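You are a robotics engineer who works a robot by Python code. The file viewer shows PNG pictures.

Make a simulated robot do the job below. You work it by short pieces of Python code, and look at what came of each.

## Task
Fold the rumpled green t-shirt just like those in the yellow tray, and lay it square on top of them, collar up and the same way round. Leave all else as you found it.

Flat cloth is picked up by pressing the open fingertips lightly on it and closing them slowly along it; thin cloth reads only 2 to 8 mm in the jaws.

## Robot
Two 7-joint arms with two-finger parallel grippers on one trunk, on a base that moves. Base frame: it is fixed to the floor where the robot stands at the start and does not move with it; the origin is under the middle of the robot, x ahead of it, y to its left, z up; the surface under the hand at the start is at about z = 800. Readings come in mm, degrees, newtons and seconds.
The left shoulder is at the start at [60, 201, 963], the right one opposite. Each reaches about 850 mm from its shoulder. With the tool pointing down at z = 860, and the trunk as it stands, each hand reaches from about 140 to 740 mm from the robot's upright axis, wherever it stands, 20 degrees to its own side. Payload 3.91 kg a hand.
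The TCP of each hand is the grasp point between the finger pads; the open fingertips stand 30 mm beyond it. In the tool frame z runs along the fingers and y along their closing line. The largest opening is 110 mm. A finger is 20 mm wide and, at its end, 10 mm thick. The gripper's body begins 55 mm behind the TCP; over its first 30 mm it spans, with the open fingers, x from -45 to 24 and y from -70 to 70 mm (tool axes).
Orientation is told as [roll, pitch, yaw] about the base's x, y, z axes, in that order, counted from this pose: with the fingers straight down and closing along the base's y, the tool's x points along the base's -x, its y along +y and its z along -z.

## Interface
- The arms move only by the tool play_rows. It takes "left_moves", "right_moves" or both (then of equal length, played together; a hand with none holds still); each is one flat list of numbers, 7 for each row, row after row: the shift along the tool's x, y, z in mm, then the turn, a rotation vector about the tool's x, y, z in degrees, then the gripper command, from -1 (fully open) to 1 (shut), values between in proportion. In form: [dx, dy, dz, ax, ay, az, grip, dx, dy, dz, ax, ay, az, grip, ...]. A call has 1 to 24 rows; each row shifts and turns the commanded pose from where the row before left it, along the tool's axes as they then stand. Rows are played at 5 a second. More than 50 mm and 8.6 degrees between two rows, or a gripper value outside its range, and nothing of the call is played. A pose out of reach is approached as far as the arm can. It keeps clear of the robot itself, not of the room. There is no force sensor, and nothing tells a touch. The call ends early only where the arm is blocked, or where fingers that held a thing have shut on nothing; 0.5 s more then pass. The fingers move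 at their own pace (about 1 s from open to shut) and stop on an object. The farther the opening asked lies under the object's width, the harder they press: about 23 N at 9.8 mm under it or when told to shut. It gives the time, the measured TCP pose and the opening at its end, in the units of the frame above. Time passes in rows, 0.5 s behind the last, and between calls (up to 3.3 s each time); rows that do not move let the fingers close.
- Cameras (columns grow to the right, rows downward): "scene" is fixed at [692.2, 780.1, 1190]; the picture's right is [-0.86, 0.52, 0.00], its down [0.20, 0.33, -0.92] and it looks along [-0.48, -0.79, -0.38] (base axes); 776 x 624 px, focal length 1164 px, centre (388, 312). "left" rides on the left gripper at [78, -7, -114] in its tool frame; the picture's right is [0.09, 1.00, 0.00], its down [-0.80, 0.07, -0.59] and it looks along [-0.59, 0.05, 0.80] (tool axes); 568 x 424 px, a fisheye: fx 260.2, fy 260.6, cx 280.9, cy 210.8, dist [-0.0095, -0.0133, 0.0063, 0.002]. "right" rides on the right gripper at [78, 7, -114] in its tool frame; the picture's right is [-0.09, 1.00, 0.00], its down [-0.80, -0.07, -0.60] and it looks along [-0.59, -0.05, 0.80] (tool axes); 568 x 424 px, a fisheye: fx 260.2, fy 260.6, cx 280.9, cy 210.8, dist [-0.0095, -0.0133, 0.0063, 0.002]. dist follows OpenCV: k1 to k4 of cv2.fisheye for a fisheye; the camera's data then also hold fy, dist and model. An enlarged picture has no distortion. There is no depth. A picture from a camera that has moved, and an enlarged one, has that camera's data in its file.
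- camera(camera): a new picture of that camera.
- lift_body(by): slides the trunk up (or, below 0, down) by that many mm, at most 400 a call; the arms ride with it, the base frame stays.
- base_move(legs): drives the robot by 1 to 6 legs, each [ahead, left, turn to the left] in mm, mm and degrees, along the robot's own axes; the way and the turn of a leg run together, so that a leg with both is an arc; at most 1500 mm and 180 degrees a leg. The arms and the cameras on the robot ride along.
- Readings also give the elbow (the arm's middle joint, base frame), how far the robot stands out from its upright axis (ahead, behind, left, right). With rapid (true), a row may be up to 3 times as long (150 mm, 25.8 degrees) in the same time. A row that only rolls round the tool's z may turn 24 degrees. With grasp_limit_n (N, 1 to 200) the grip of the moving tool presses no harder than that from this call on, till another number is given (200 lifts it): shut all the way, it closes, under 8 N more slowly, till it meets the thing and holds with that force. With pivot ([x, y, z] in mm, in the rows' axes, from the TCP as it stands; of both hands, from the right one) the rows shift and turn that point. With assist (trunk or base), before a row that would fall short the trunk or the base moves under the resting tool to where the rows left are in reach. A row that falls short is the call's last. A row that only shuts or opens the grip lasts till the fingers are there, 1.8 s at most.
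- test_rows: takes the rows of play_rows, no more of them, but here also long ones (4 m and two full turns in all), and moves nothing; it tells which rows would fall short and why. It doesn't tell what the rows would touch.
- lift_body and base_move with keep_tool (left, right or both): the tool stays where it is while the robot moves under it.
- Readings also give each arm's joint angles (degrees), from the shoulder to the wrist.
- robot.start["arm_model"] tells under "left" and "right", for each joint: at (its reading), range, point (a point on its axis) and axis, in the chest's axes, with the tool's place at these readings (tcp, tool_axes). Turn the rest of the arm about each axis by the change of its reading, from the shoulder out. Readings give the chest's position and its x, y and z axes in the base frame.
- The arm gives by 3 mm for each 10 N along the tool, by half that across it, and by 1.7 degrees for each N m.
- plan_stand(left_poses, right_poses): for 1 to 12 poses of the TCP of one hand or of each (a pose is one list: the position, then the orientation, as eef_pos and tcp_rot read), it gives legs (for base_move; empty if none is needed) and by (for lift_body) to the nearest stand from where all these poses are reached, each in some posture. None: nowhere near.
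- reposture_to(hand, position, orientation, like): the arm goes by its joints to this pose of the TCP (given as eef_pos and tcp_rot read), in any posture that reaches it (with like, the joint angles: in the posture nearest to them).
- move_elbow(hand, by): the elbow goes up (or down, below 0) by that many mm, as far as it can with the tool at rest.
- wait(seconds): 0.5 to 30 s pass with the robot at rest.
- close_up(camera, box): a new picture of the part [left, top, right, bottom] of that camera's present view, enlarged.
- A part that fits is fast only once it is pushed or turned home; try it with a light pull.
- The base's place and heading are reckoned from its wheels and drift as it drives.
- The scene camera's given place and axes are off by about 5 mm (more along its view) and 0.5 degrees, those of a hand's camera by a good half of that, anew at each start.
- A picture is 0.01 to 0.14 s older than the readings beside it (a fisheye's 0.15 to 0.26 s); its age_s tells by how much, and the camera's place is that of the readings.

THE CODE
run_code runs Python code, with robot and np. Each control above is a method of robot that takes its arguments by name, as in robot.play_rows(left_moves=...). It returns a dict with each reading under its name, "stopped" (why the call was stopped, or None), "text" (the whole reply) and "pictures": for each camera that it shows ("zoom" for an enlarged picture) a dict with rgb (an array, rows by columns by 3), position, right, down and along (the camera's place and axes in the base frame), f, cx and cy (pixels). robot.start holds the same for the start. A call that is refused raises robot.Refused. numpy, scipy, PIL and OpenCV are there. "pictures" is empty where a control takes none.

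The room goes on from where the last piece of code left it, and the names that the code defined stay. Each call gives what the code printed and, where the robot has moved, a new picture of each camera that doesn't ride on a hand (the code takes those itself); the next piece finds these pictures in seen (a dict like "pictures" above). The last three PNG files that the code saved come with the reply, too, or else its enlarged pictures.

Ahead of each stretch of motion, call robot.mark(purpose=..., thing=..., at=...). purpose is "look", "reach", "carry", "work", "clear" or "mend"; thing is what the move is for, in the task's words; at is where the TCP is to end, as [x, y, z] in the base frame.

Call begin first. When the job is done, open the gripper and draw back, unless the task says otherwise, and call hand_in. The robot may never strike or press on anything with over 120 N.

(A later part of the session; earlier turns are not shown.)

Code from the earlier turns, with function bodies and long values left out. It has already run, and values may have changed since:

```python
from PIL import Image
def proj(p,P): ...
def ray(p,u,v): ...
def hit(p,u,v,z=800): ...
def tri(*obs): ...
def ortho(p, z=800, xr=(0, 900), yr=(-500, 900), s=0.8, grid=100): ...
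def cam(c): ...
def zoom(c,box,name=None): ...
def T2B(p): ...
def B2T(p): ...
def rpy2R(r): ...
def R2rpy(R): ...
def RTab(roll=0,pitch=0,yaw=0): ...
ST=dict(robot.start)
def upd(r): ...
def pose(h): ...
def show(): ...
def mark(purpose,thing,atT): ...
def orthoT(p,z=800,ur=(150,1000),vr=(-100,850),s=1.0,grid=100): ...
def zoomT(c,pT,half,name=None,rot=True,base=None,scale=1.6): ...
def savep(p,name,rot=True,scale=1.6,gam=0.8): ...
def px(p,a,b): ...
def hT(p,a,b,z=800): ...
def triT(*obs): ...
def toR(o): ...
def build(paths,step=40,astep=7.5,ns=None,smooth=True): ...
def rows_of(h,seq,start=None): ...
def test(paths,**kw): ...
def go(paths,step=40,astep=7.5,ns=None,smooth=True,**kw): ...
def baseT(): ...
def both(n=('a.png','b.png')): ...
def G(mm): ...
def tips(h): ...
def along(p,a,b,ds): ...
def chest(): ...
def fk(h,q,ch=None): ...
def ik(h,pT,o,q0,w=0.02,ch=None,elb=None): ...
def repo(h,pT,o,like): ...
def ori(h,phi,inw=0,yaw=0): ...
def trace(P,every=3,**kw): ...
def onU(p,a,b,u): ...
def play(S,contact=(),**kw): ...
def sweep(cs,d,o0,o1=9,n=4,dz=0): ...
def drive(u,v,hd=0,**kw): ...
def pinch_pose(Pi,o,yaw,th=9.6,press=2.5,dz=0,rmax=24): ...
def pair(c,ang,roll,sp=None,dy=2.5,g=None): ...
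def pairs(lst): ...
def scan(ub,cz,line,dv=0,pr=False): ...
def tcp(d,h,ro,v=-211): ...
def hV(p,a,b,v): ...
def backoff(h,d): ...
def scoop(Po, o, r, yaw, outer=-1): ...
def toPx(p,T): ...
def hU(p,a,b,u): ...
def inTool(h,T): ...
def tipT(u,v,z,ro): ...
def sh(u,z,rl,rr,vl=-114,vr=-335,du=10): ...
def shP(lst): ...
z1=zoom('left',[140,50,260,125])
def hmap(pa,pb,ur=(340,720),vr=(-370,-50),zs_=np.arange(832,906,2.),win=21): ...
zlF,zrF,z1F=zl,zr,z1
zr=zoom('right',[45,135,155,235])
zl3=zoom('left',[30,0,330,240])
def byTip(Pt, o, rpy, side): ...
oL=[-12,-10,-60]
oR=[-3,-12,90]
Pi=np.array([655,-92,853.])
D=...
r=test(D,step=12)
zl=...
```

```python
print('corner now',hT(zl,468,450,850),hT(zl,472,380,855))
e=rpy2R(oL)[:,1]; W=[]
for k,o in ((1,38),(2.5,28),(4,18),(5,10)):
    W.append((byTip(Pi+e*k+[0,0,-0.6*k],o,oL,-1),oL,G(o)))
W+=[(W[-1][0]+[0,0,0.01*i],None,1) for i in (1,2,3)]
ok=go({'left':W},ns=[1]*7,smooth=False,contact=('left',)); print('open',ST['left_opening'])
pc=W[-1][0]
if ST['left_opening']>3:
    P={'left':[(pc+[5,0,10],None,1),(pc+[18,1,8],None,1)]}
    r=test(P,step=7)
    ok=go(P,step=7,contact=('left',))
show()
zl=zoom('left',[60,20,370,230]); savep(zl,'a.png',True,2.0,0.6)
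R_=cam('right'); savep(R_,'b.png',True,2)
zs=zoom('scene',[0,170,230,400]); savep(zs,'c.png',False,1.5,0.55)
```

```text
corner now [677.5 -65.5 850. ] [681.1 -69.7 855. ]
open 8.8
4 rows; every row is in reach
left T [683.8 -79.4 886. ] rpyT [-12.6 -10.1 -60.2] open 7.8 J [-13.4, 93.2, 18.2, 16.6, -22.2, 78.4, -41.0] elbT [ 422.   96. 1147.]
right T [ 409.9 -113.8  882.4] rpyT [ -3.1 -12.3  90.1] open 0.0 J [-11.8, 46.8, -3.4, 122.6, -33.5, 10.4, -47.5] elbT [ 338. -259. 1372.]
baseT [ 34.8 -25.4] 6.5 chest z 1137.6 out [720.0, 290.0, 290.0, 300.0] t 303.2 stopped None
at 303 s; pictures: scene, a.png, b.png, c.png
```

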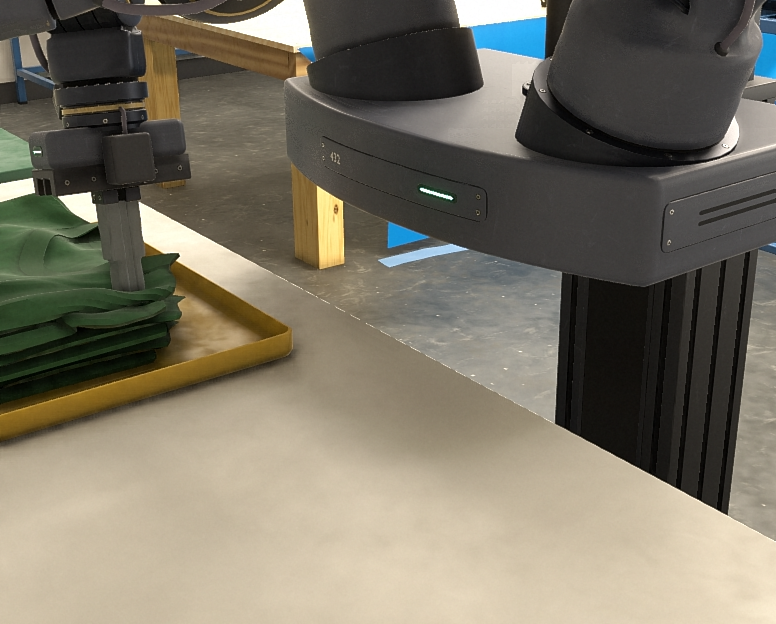

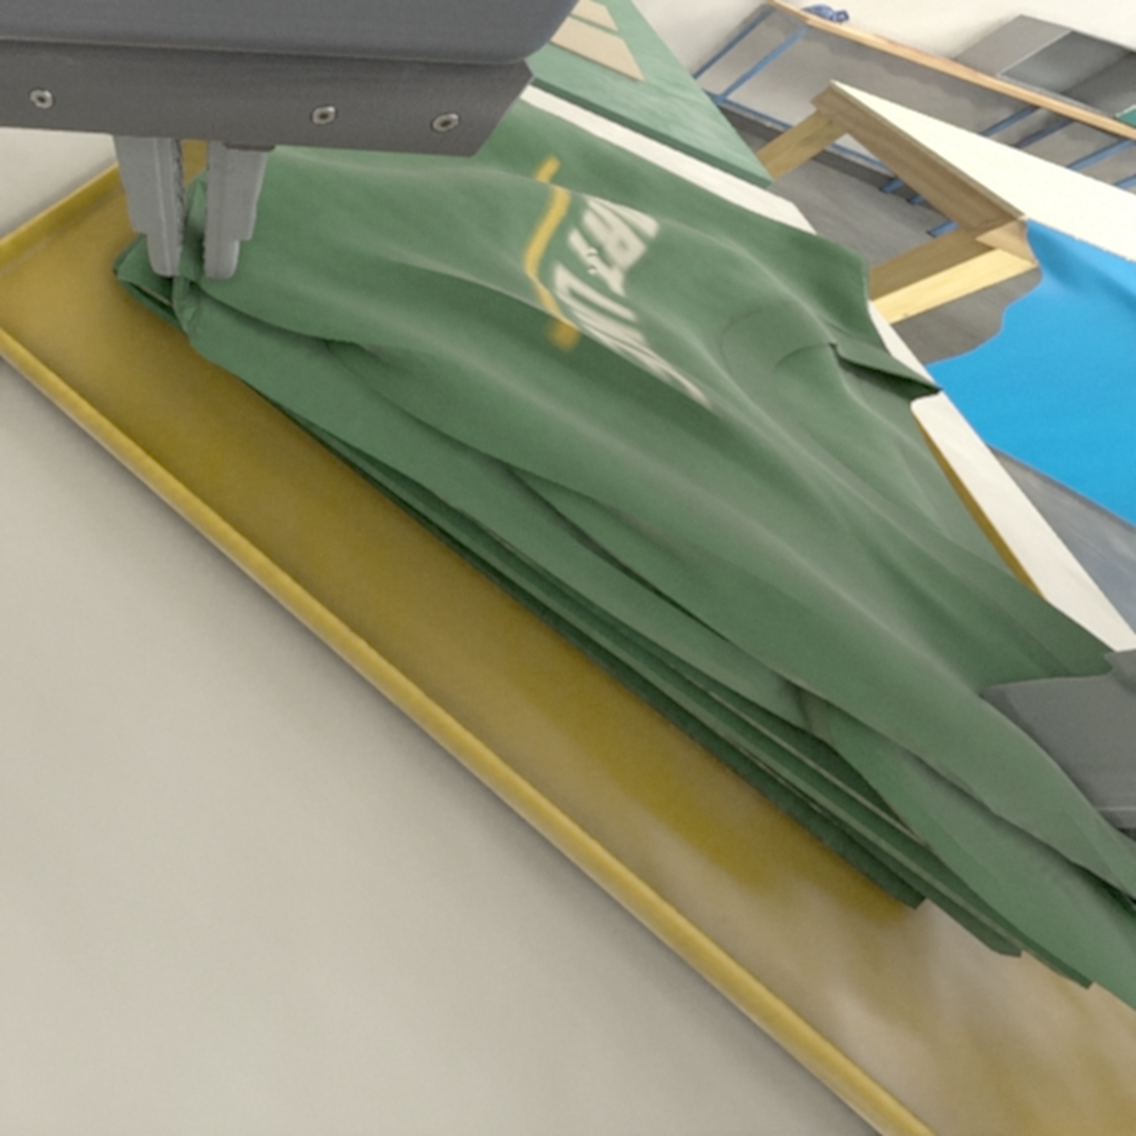

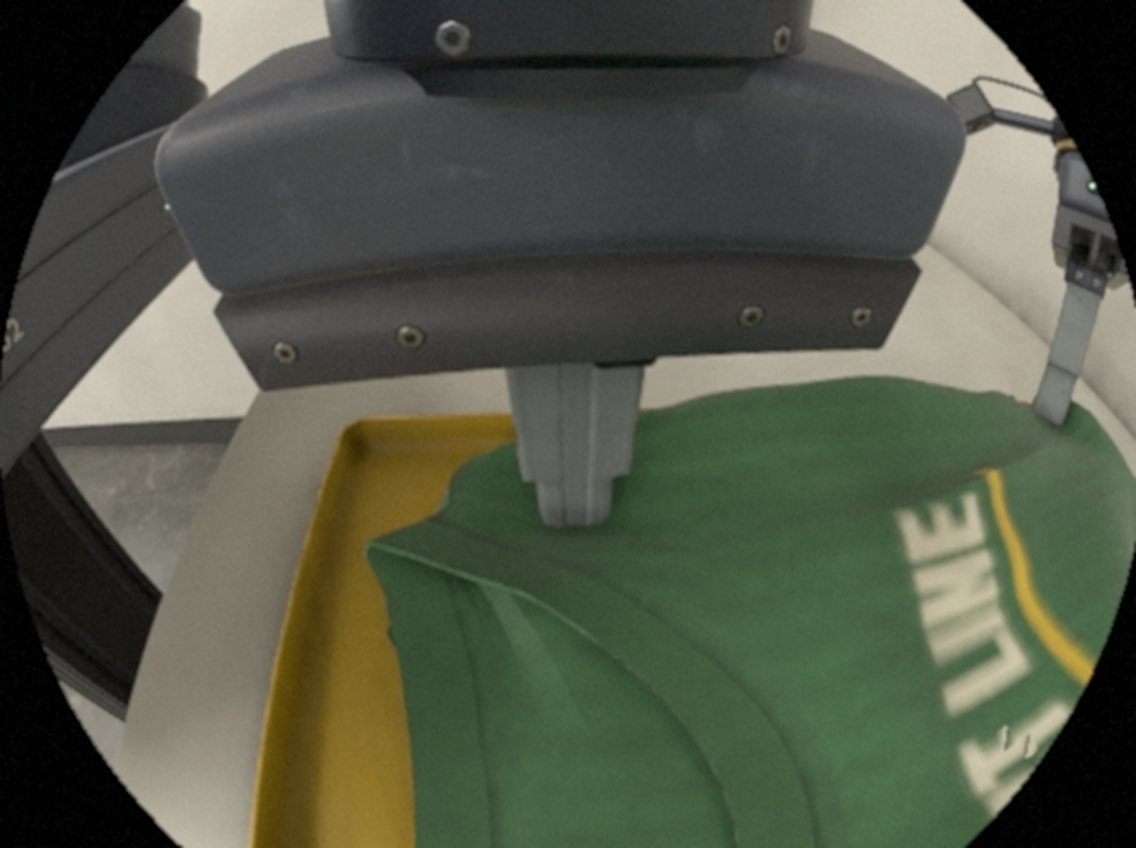

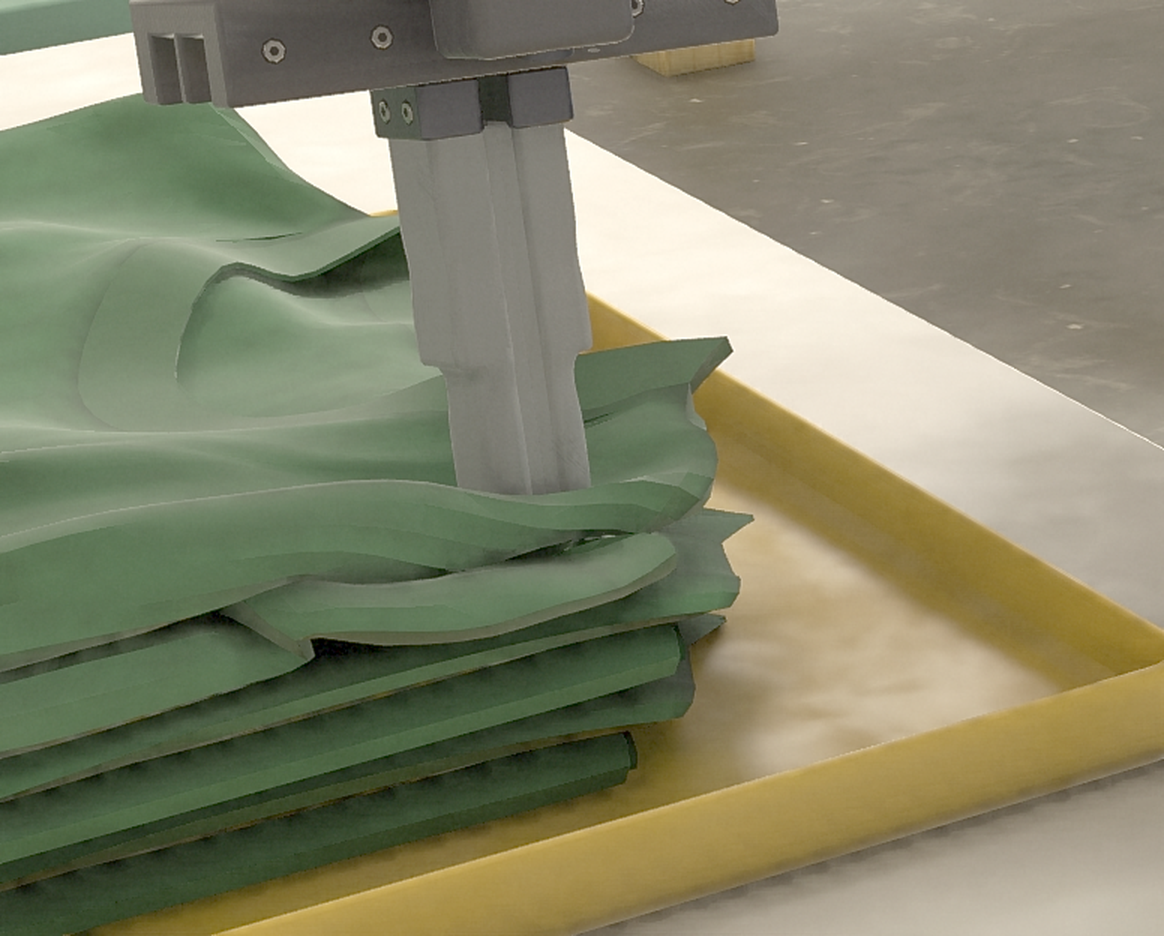

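```python
pl=B2T(pose('left')[0]); pr=B2T(pose('right')[0])
mark('clear','green t-shirt',[560,-150,1050])
ok=go({'left':[(pl+[1,0,-3],None,1),(pl+[3,1,-2],None,G(22))]},ns=[1,1],smooth=False,contact=('left',))
Q={'left':[(pl+[2,6,30],None,G(26)),([630,-30,985],[-6,-10,-72],G(50)),([560,-60,1050],[0,-4,-88],G(70))],
   'right':[(pr+[0,-4,30],None,1),([460,-230,1000],[-3,-6,90],G(30)),([530,-310,1080],[-2,0,90],G(70))]}
trace(Q,every=3,step=36); r=test(Q,step=36)
if 'every row' in r['text']:
    ok=go(Q,step=[16,38,38],contact=('left',)); show()
    L,R_=both()
```

```text
left
   [671. -54. 948.] [-11  79  18  35 -24  75 -41] 0.0 [ 421.  136. 1222.]
   [630. -30. 985.] [ -9  65  18  58 -26  67 -42] 0.0 [ 398.  178. 1290.]
   [ 578.  -51. 1034.] [-15  56  19  69 -30  67 -43] 0.0 [ 366.  171. 1341.]
   [ 560.  -60. 1050.] [-18  53  19  72 -32  68 -43] 0.0 [ 355.  167. 1355.]
right
   [ 421. -151.  951.] [ -5  33   3 122 -29  26 -55] 0.0 [ 283. -310. 1409.]
   [ 460. -230. 1000.] [  4  26   5 113 -26  41 -70] 0.0 [ 244. -344. 1420.]
   [ 512. -290. 1060.] [  7  24   5  97 -25  58 -79] 0.0 [ 239. -350. 1420.]
   [ 530. -310. 1080.] [  7  25   5  91 -25  63 -82] 0.0 [ 243. -351. 1418.]
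10 rows; every row is in reach
left T [ 559.8  -60.5 1049.4] rpyT [  0.1  -4.1 -87.9] open 69.7 J [-17.0, 53.3, 20.4, 72.5, -32.6, 68.1, -42.0] elbT [ 354.  171. 1355.]
right T [ 529.5 -310.8 1077.5] rpyT [-1.8 -0.1 89.9] open 69.9 J [9.1, 25.5, 7.1, 91.1, -25.9, 63.0, -80.9] elbT [ 241. -354. 1417.]
baseT [ 34.9 -25.4] 6.5 chest z 1137.9 out [580.0, 290.0, 290.0, 400.0] t 307.3 stopped None
at 307 s; pictures: scene, a.png, b.png
```

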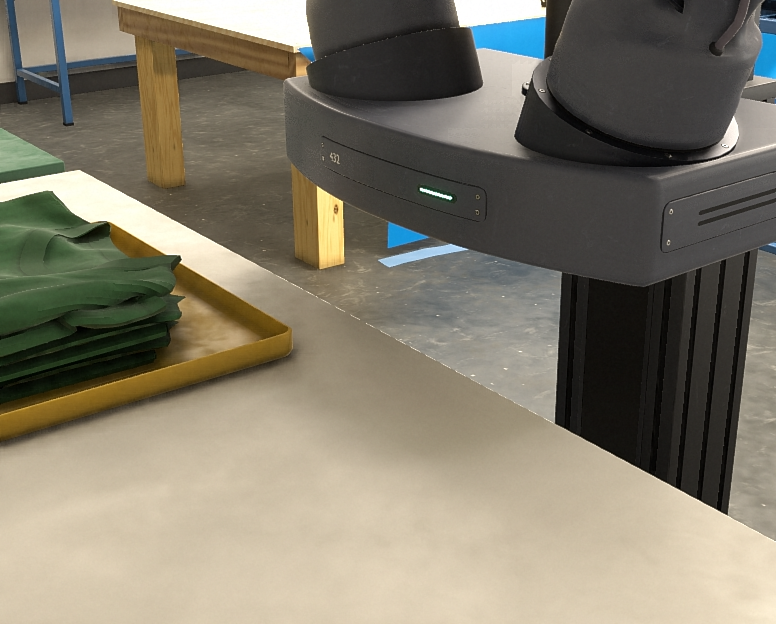

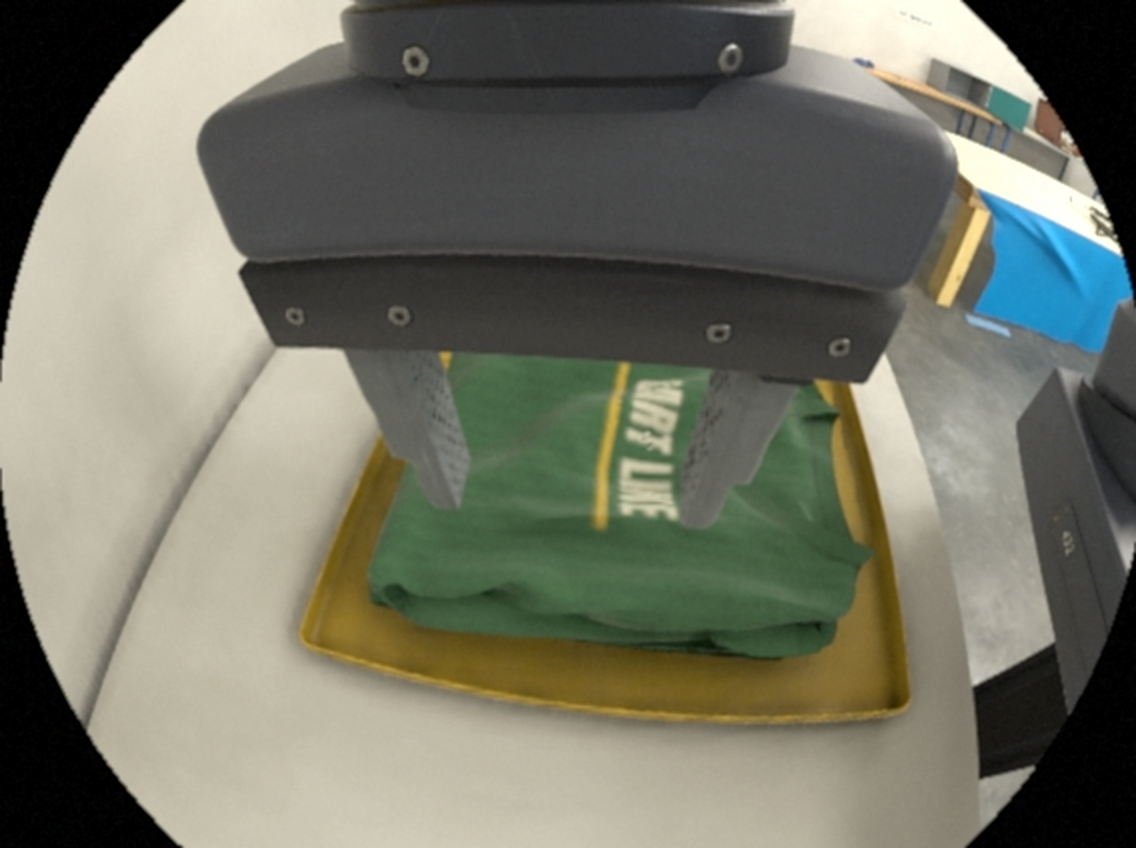

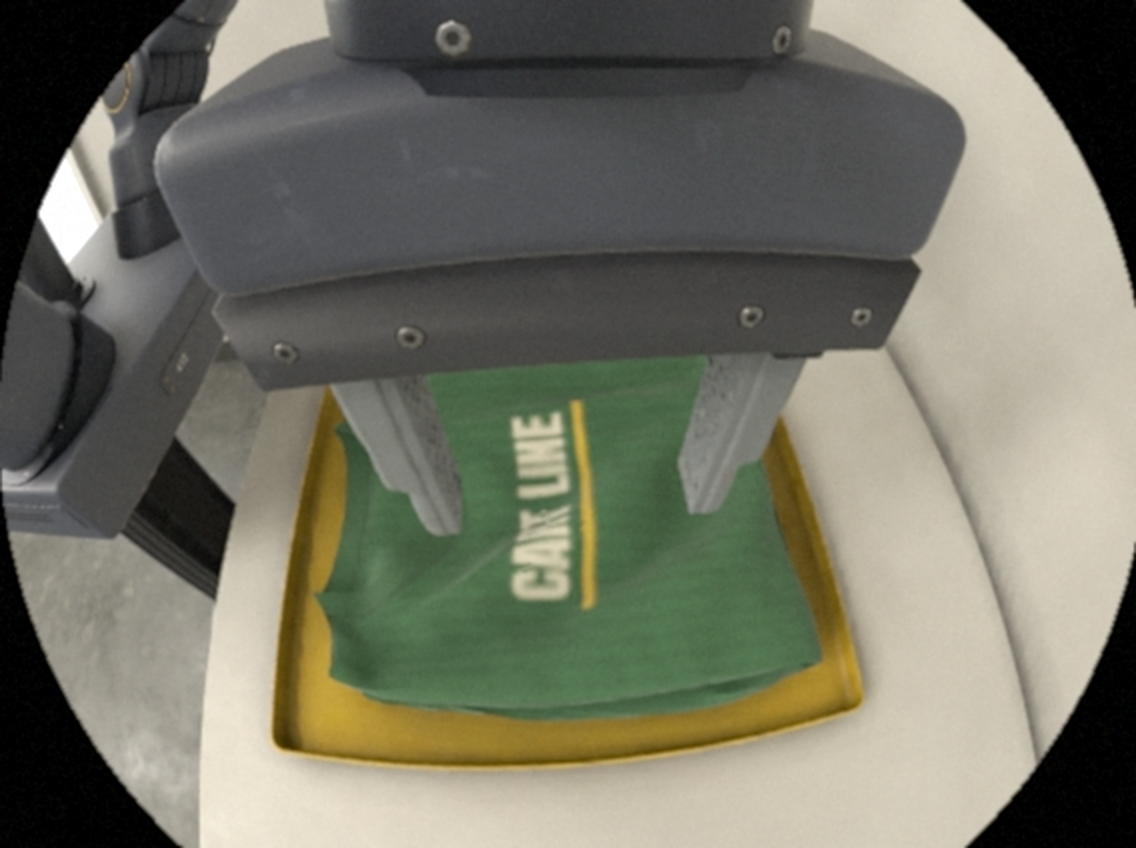

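```python
L=cam('left');R_=cam('right')
zl=zoom('left',[110,60,420,250]); savep(zl,'a.png',True,2.0,0.62)
zr=zoom('right',[140,35,430,255]); savep(zr,'b.png',True,2.0,0.62)
a=orthoT(L,860,(310,780),(-410,-10),1.7,50); b=orthoT(R_,860,(310,780),(-410,-10),1.7,50)
im=Image.new('RGB',(a.width*2,a.height)); im.paste(a,(0,0)); im.paste(b,(a.width,0)); im.save('c.png')
```

```text
at 307 s; pictures: a.png, b.png, c.png
```

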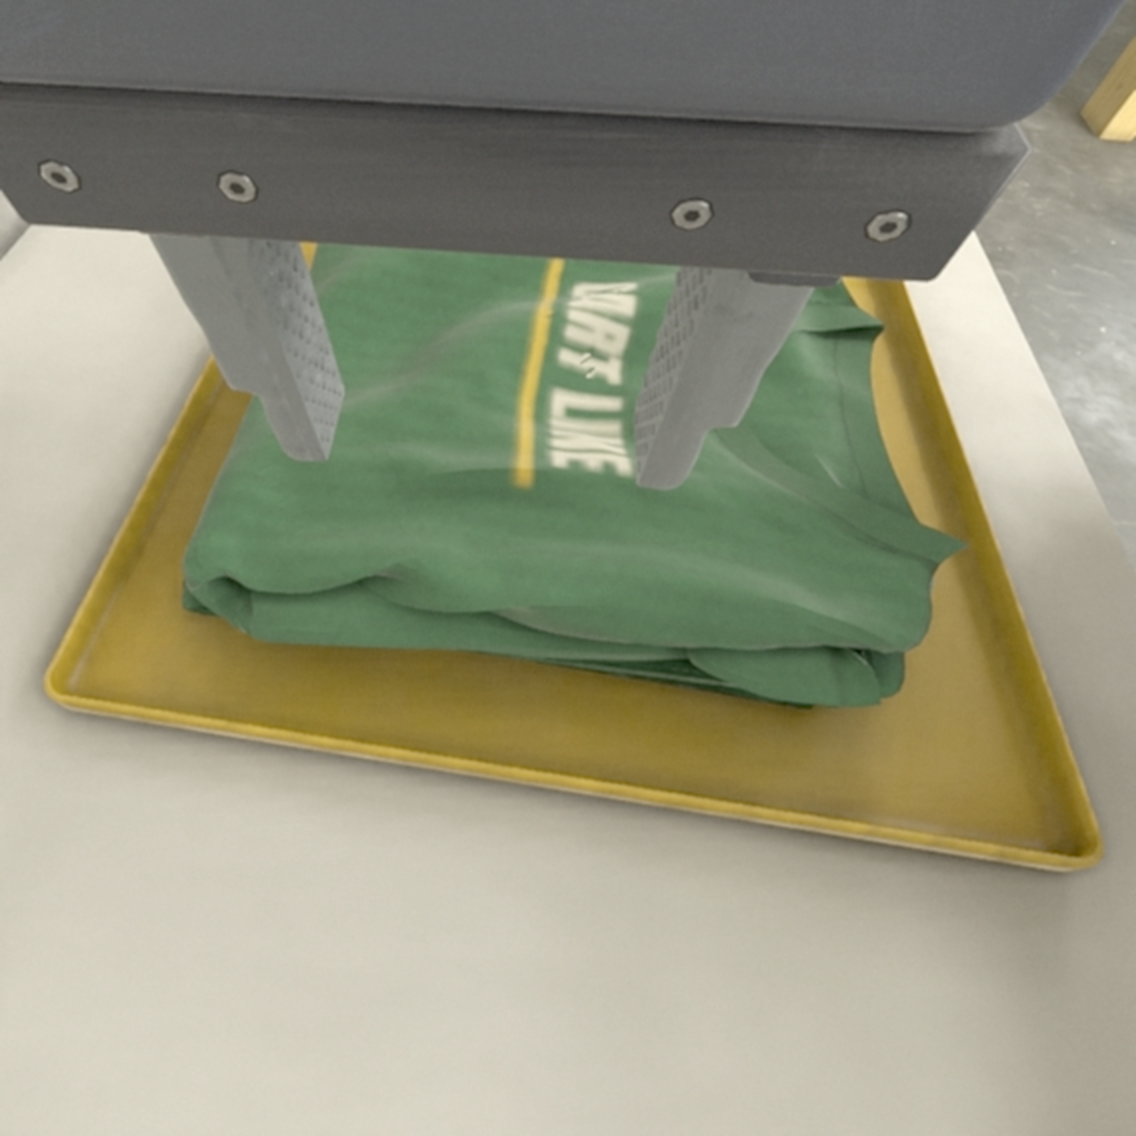

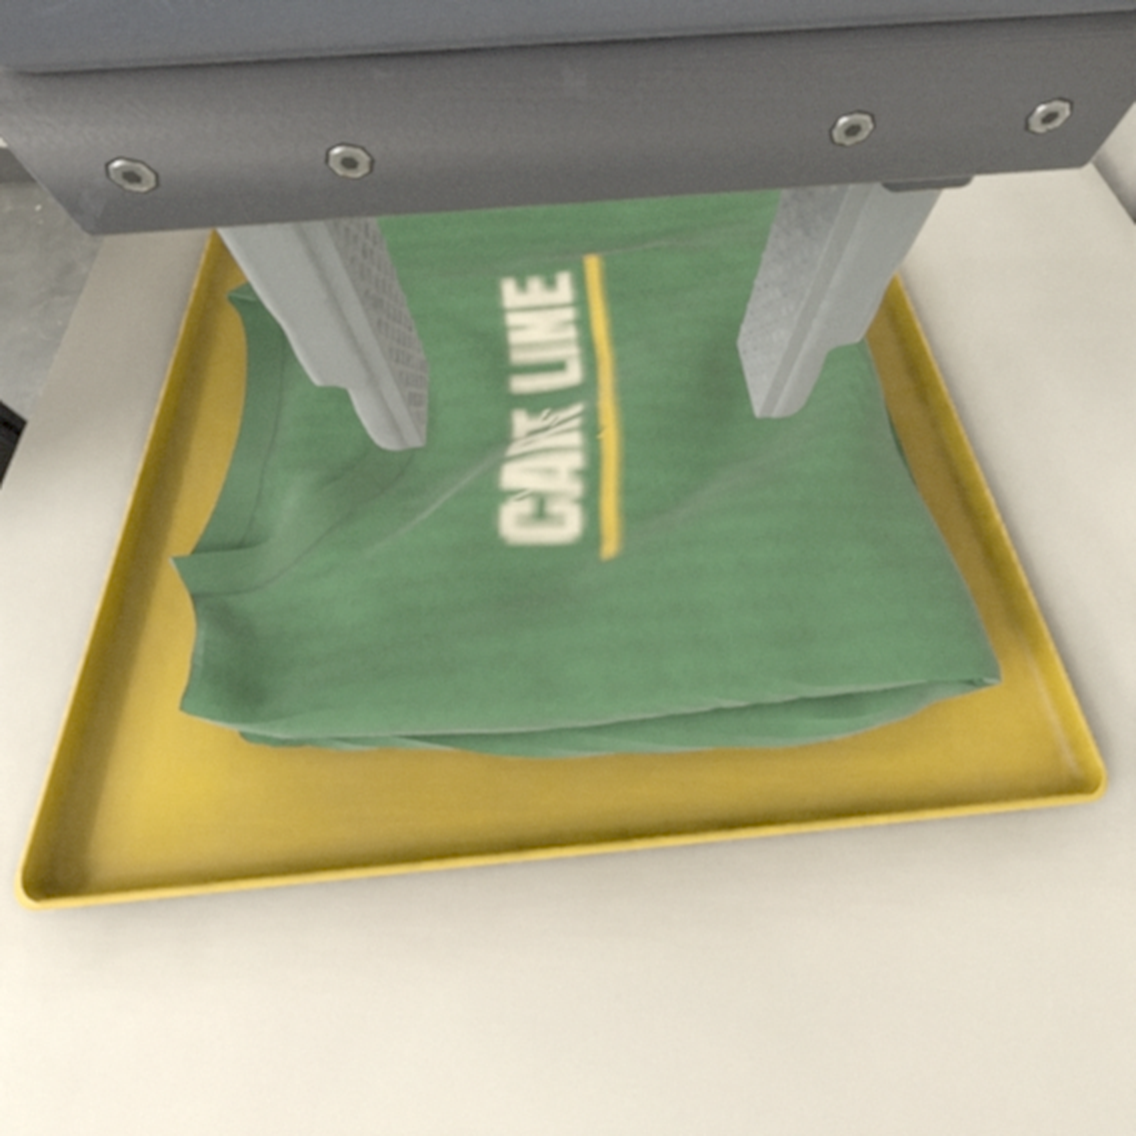

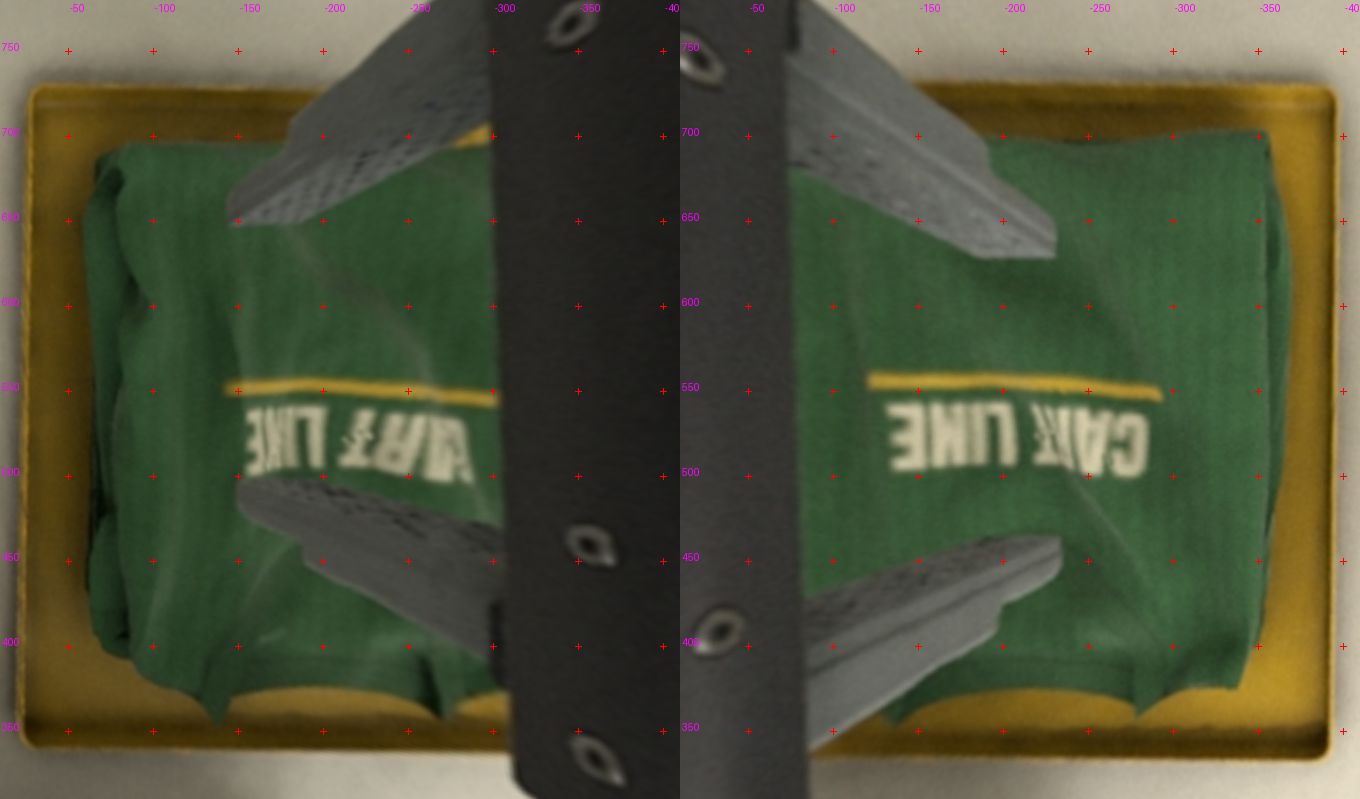

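```python
zs=zoom('scene',[0,170,230,400]); savep(zs,'c.png',False,1.5,0.55)
for nm,a,b in [('tip L',(968,545),(228,294)),('tip R',(884,327),(172,558)),('line L',(522,484),(592,257)),('E top',(633,473),(503,281)),('T mark',(590,372),(541,421)),('line mark',(549,312),(602,434)),('L top',(620,400),(512,395))]:
    print(nm,triT((zl,*a),(zr,*b)))
print('R shoulder',triT((zs,212,86),(zr,181,709)),' tip R',triT((zs,445,212),(zr,172,558)))
for z in (842,850,858): print(z,'right lower edge',[hT(zr,a,b,z)[:2] for a,b in ((330,746),(450,750),(560,757),(700,750),(790,745),(900,718),(1000,682))],'left lower edge',[hT(zl,a,b,z)[:2] for a,b in ((880,704),(790,704),(690,660),(540,657),(400,648),(255,638))])
z1=zoom('right',[180,45,400,110]); savep(z1,'a.png',True,2.0,0.6)
```

```text
tip L (array([ 354.3, -136.5,  863.1]), array([0.3, 0.3]))
tip R (array([ 354.3, -275.5,  854.2]), array([0.4, 0.4]))
line L (array([ 553.2, -134.4,  876.5]), array([0.9, 0.9]))
E top (array([ 503.7, -146.9,  875.5]), array([1., 1.]))
T mark (array([ 521.4, -221. ,  853.7]), array([0.5, 0.5]))
line mark (array([ 548.1, -241.3,  876.9]), array([0.7, 0.7]))
L top (array([ 506.1, -204.5,  853. ]), array([0.6, 0.6]))
R shoulder (array([ 380.2, -338.6,  872.7]), array([0.4, 0.4]))  tip R (array([ 353.3, -274.9,  852.9]), array([0.7, 0.7]))
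842 right lower edge [array([ 429. , -352.3]), array([ 476.9, -357.9]), array([ 520.9, -364.2]), array([ 577.7, -366.9]), array([ 614.9, -368.4]), array([ 663.6, -363. ]), array([ 711.9, -353.7])] left lower edge [array([397.6, -71.1]), array([434.3, -66.5]), array([474. , -78.8]), array([537.4, -72. ]), array([597.4, -68.2]), array([660.6, -64.4])]
850 right lower edge [array([ 431.1, -353.2]), array([ 477.9, -358.6]), array([ 520.8, -364.8]), array([ 576.3, -367.4]), array([ 612.7, -368.9]), array([ 660.3, -363.6]), array([ 707.5, -354.5])] left lower edge [array([401.5, -68.7]), array([437.2, -64.2]), array([475.9, -76.2]), array([537.7, -69.6]), array([596.2, -65.8]), array([657.8, -62.1])]
858 right lower edge [array([ 433.2, -354. ]), array([ 478.8, -359.4]), array([ 520.8, -365.4]), array([ 575. , -367.9]), array([ 610.5, -369.3]), array([ 657. , -364.2]), array([ 703. , -355.3])] left lower edge [array([405.3, -66.2]), array([440.1, -61.8]), array([477.8, -73.5]), array([538. , -67.1]), array([595. , -63.4]), array([654.9, -59.8])]
at 307 s; pictures: c.png, a.png
```

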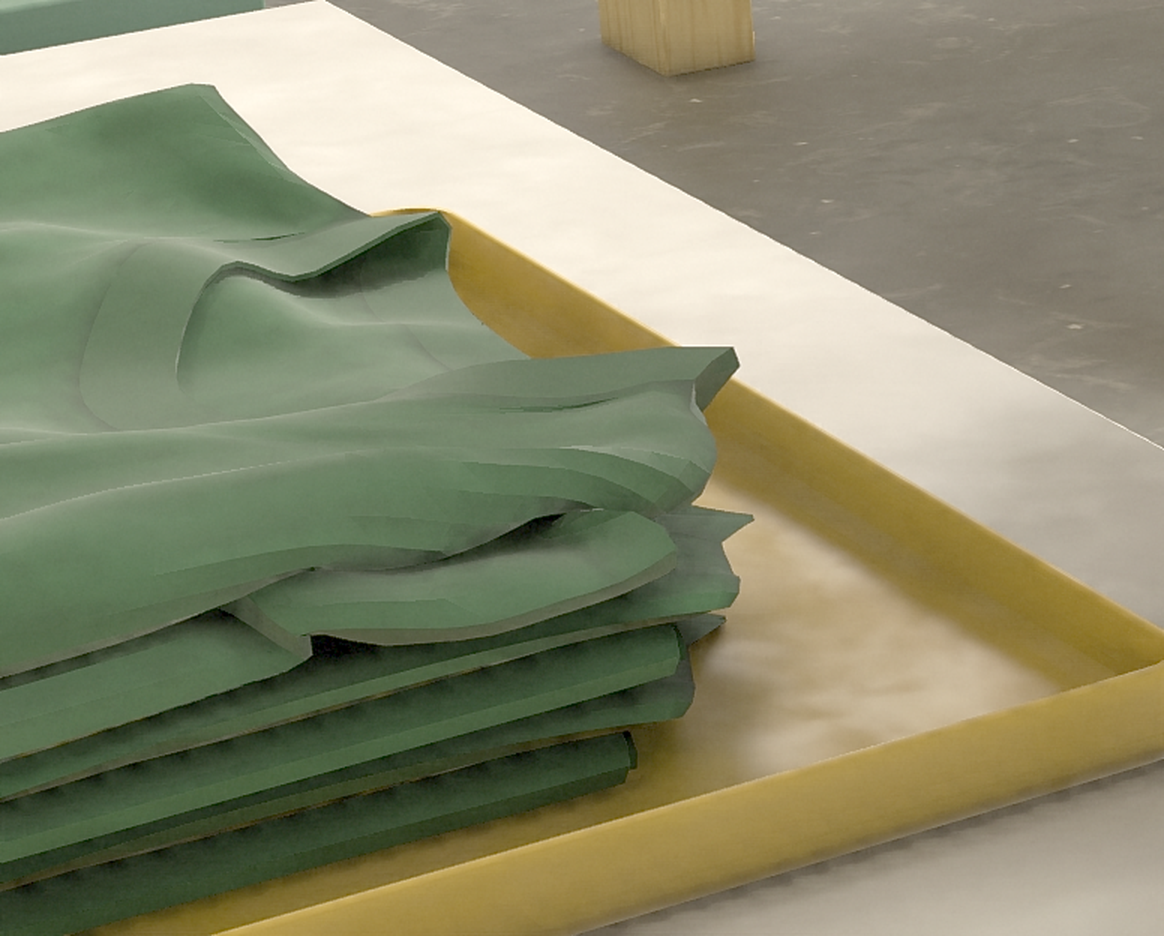

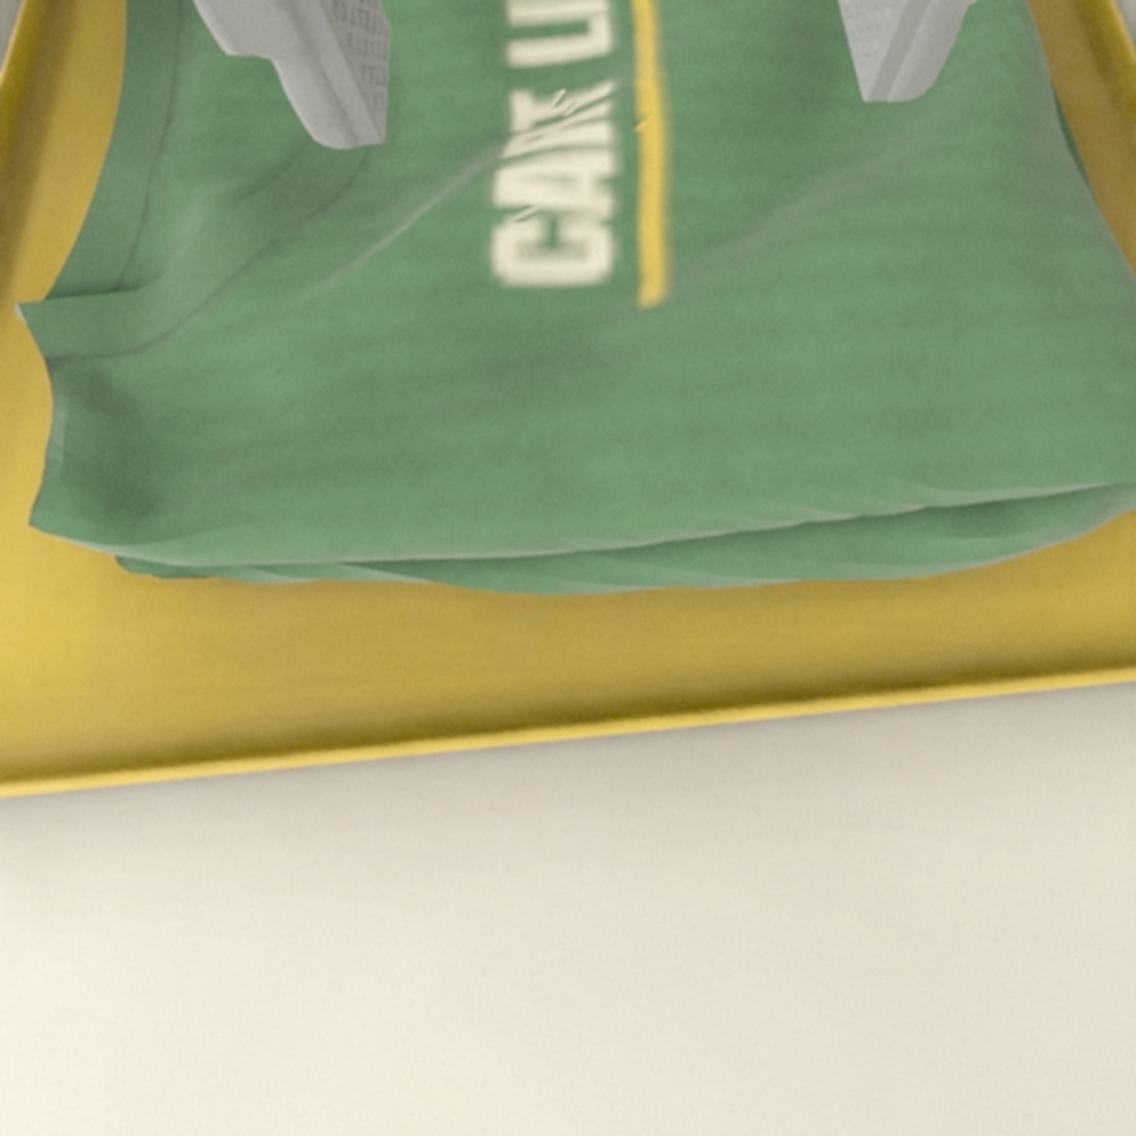

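```python
import inspect
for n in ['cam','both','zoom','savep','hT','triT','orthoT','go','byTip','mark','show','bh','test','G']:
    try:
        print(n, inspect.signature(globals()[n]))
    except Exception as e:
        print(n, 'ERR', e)
from PIL import Image
r=robot.camera(camera='scene')
Image.fromarray(r['pictures']['scene']['rgb']).save('/tmp/f_scene.png')
rl=robot.camera(camera='left'); rr=robot.camera(camera='right')
Image.fromarray(rl['pictures']['left']['rgb']).save('/tmp/f_left.png')
Image.fromarray(rr['pictures']['right']['rgb']).save('/tmp/f_right.png')
print(r['text'][:1500])
```

```text
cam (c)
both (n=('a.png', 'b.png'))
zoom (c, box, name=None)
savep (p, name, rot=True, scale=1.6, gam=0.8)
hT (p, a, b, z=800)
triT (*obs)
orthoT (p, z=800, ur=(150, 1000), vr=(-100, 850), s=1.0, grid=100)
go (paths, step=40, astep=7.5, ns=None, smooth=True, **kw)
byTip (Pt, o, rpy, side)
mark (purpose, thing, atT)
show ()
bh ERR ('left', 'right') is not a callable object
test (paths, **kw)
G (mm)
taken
at 307 s; pictures: f_scene.png, f_left.png, f_right.png
```

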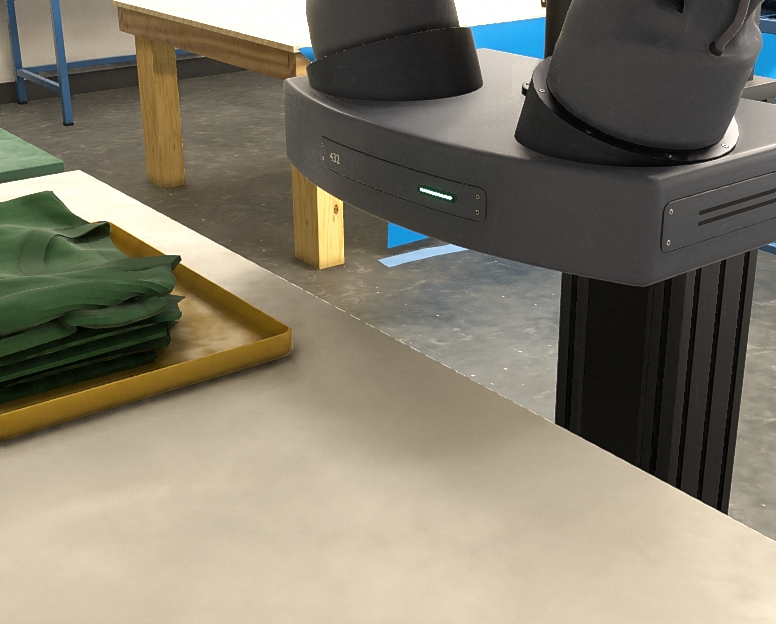

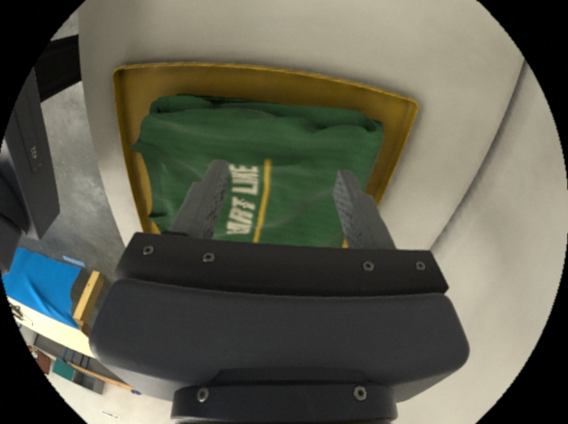

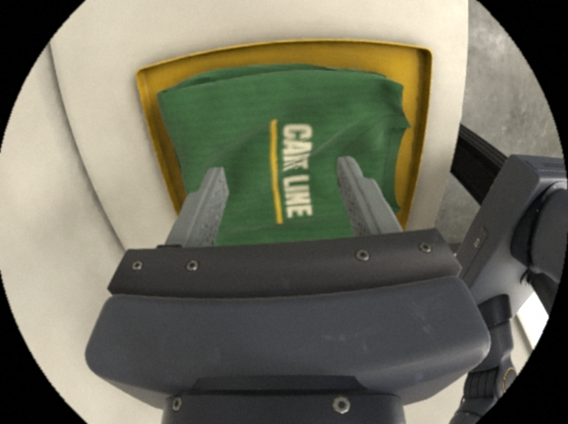

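```python
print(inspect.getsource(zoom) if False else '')
a=robot.close_up(camera='right',box=[130,20,450,260]); Image.fromarray(a['pictures']['zoom']['rgb']).save('/tmp/z1.png')
b=robot.close_up(camera='left',box=[105,40,425,280]); Image.fromarray(b['pictures']['zoom']['rgb']).save('/tmp/z2.png')
c=robot.close_up(camera='scene',box=[0,160,320,440]); Image.fromarray(c['pictures']['zoom']['rgb']).save('/tmp/z3.png')
show()
```

```text
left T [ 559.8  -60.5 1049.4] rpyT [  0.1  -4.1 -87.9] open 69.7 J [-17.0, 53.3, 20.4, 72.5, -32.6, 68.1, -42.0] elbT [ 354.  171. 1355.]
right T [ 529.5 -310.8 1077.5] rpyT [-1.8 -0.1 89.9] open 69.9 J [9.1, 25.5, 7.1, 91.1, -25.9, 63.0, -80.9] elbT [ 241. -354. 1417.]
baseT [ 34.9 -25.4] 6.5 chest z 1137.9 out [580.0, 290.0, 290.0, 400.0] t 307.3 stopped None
at 307 s; pictures: z1.png, z2.png, z3.png
```

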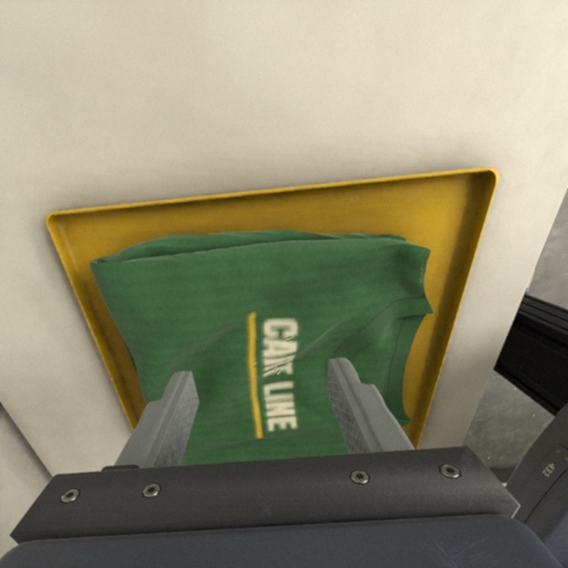

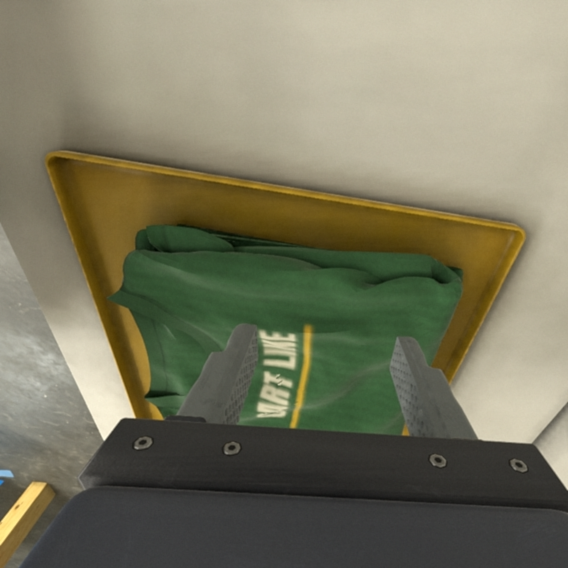

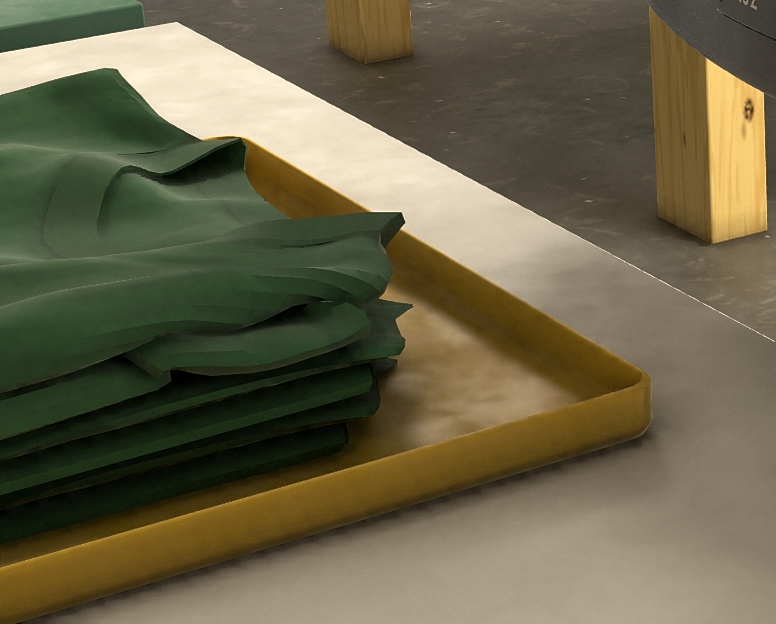

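Request:
hand_in()

```text
Handed in.
```

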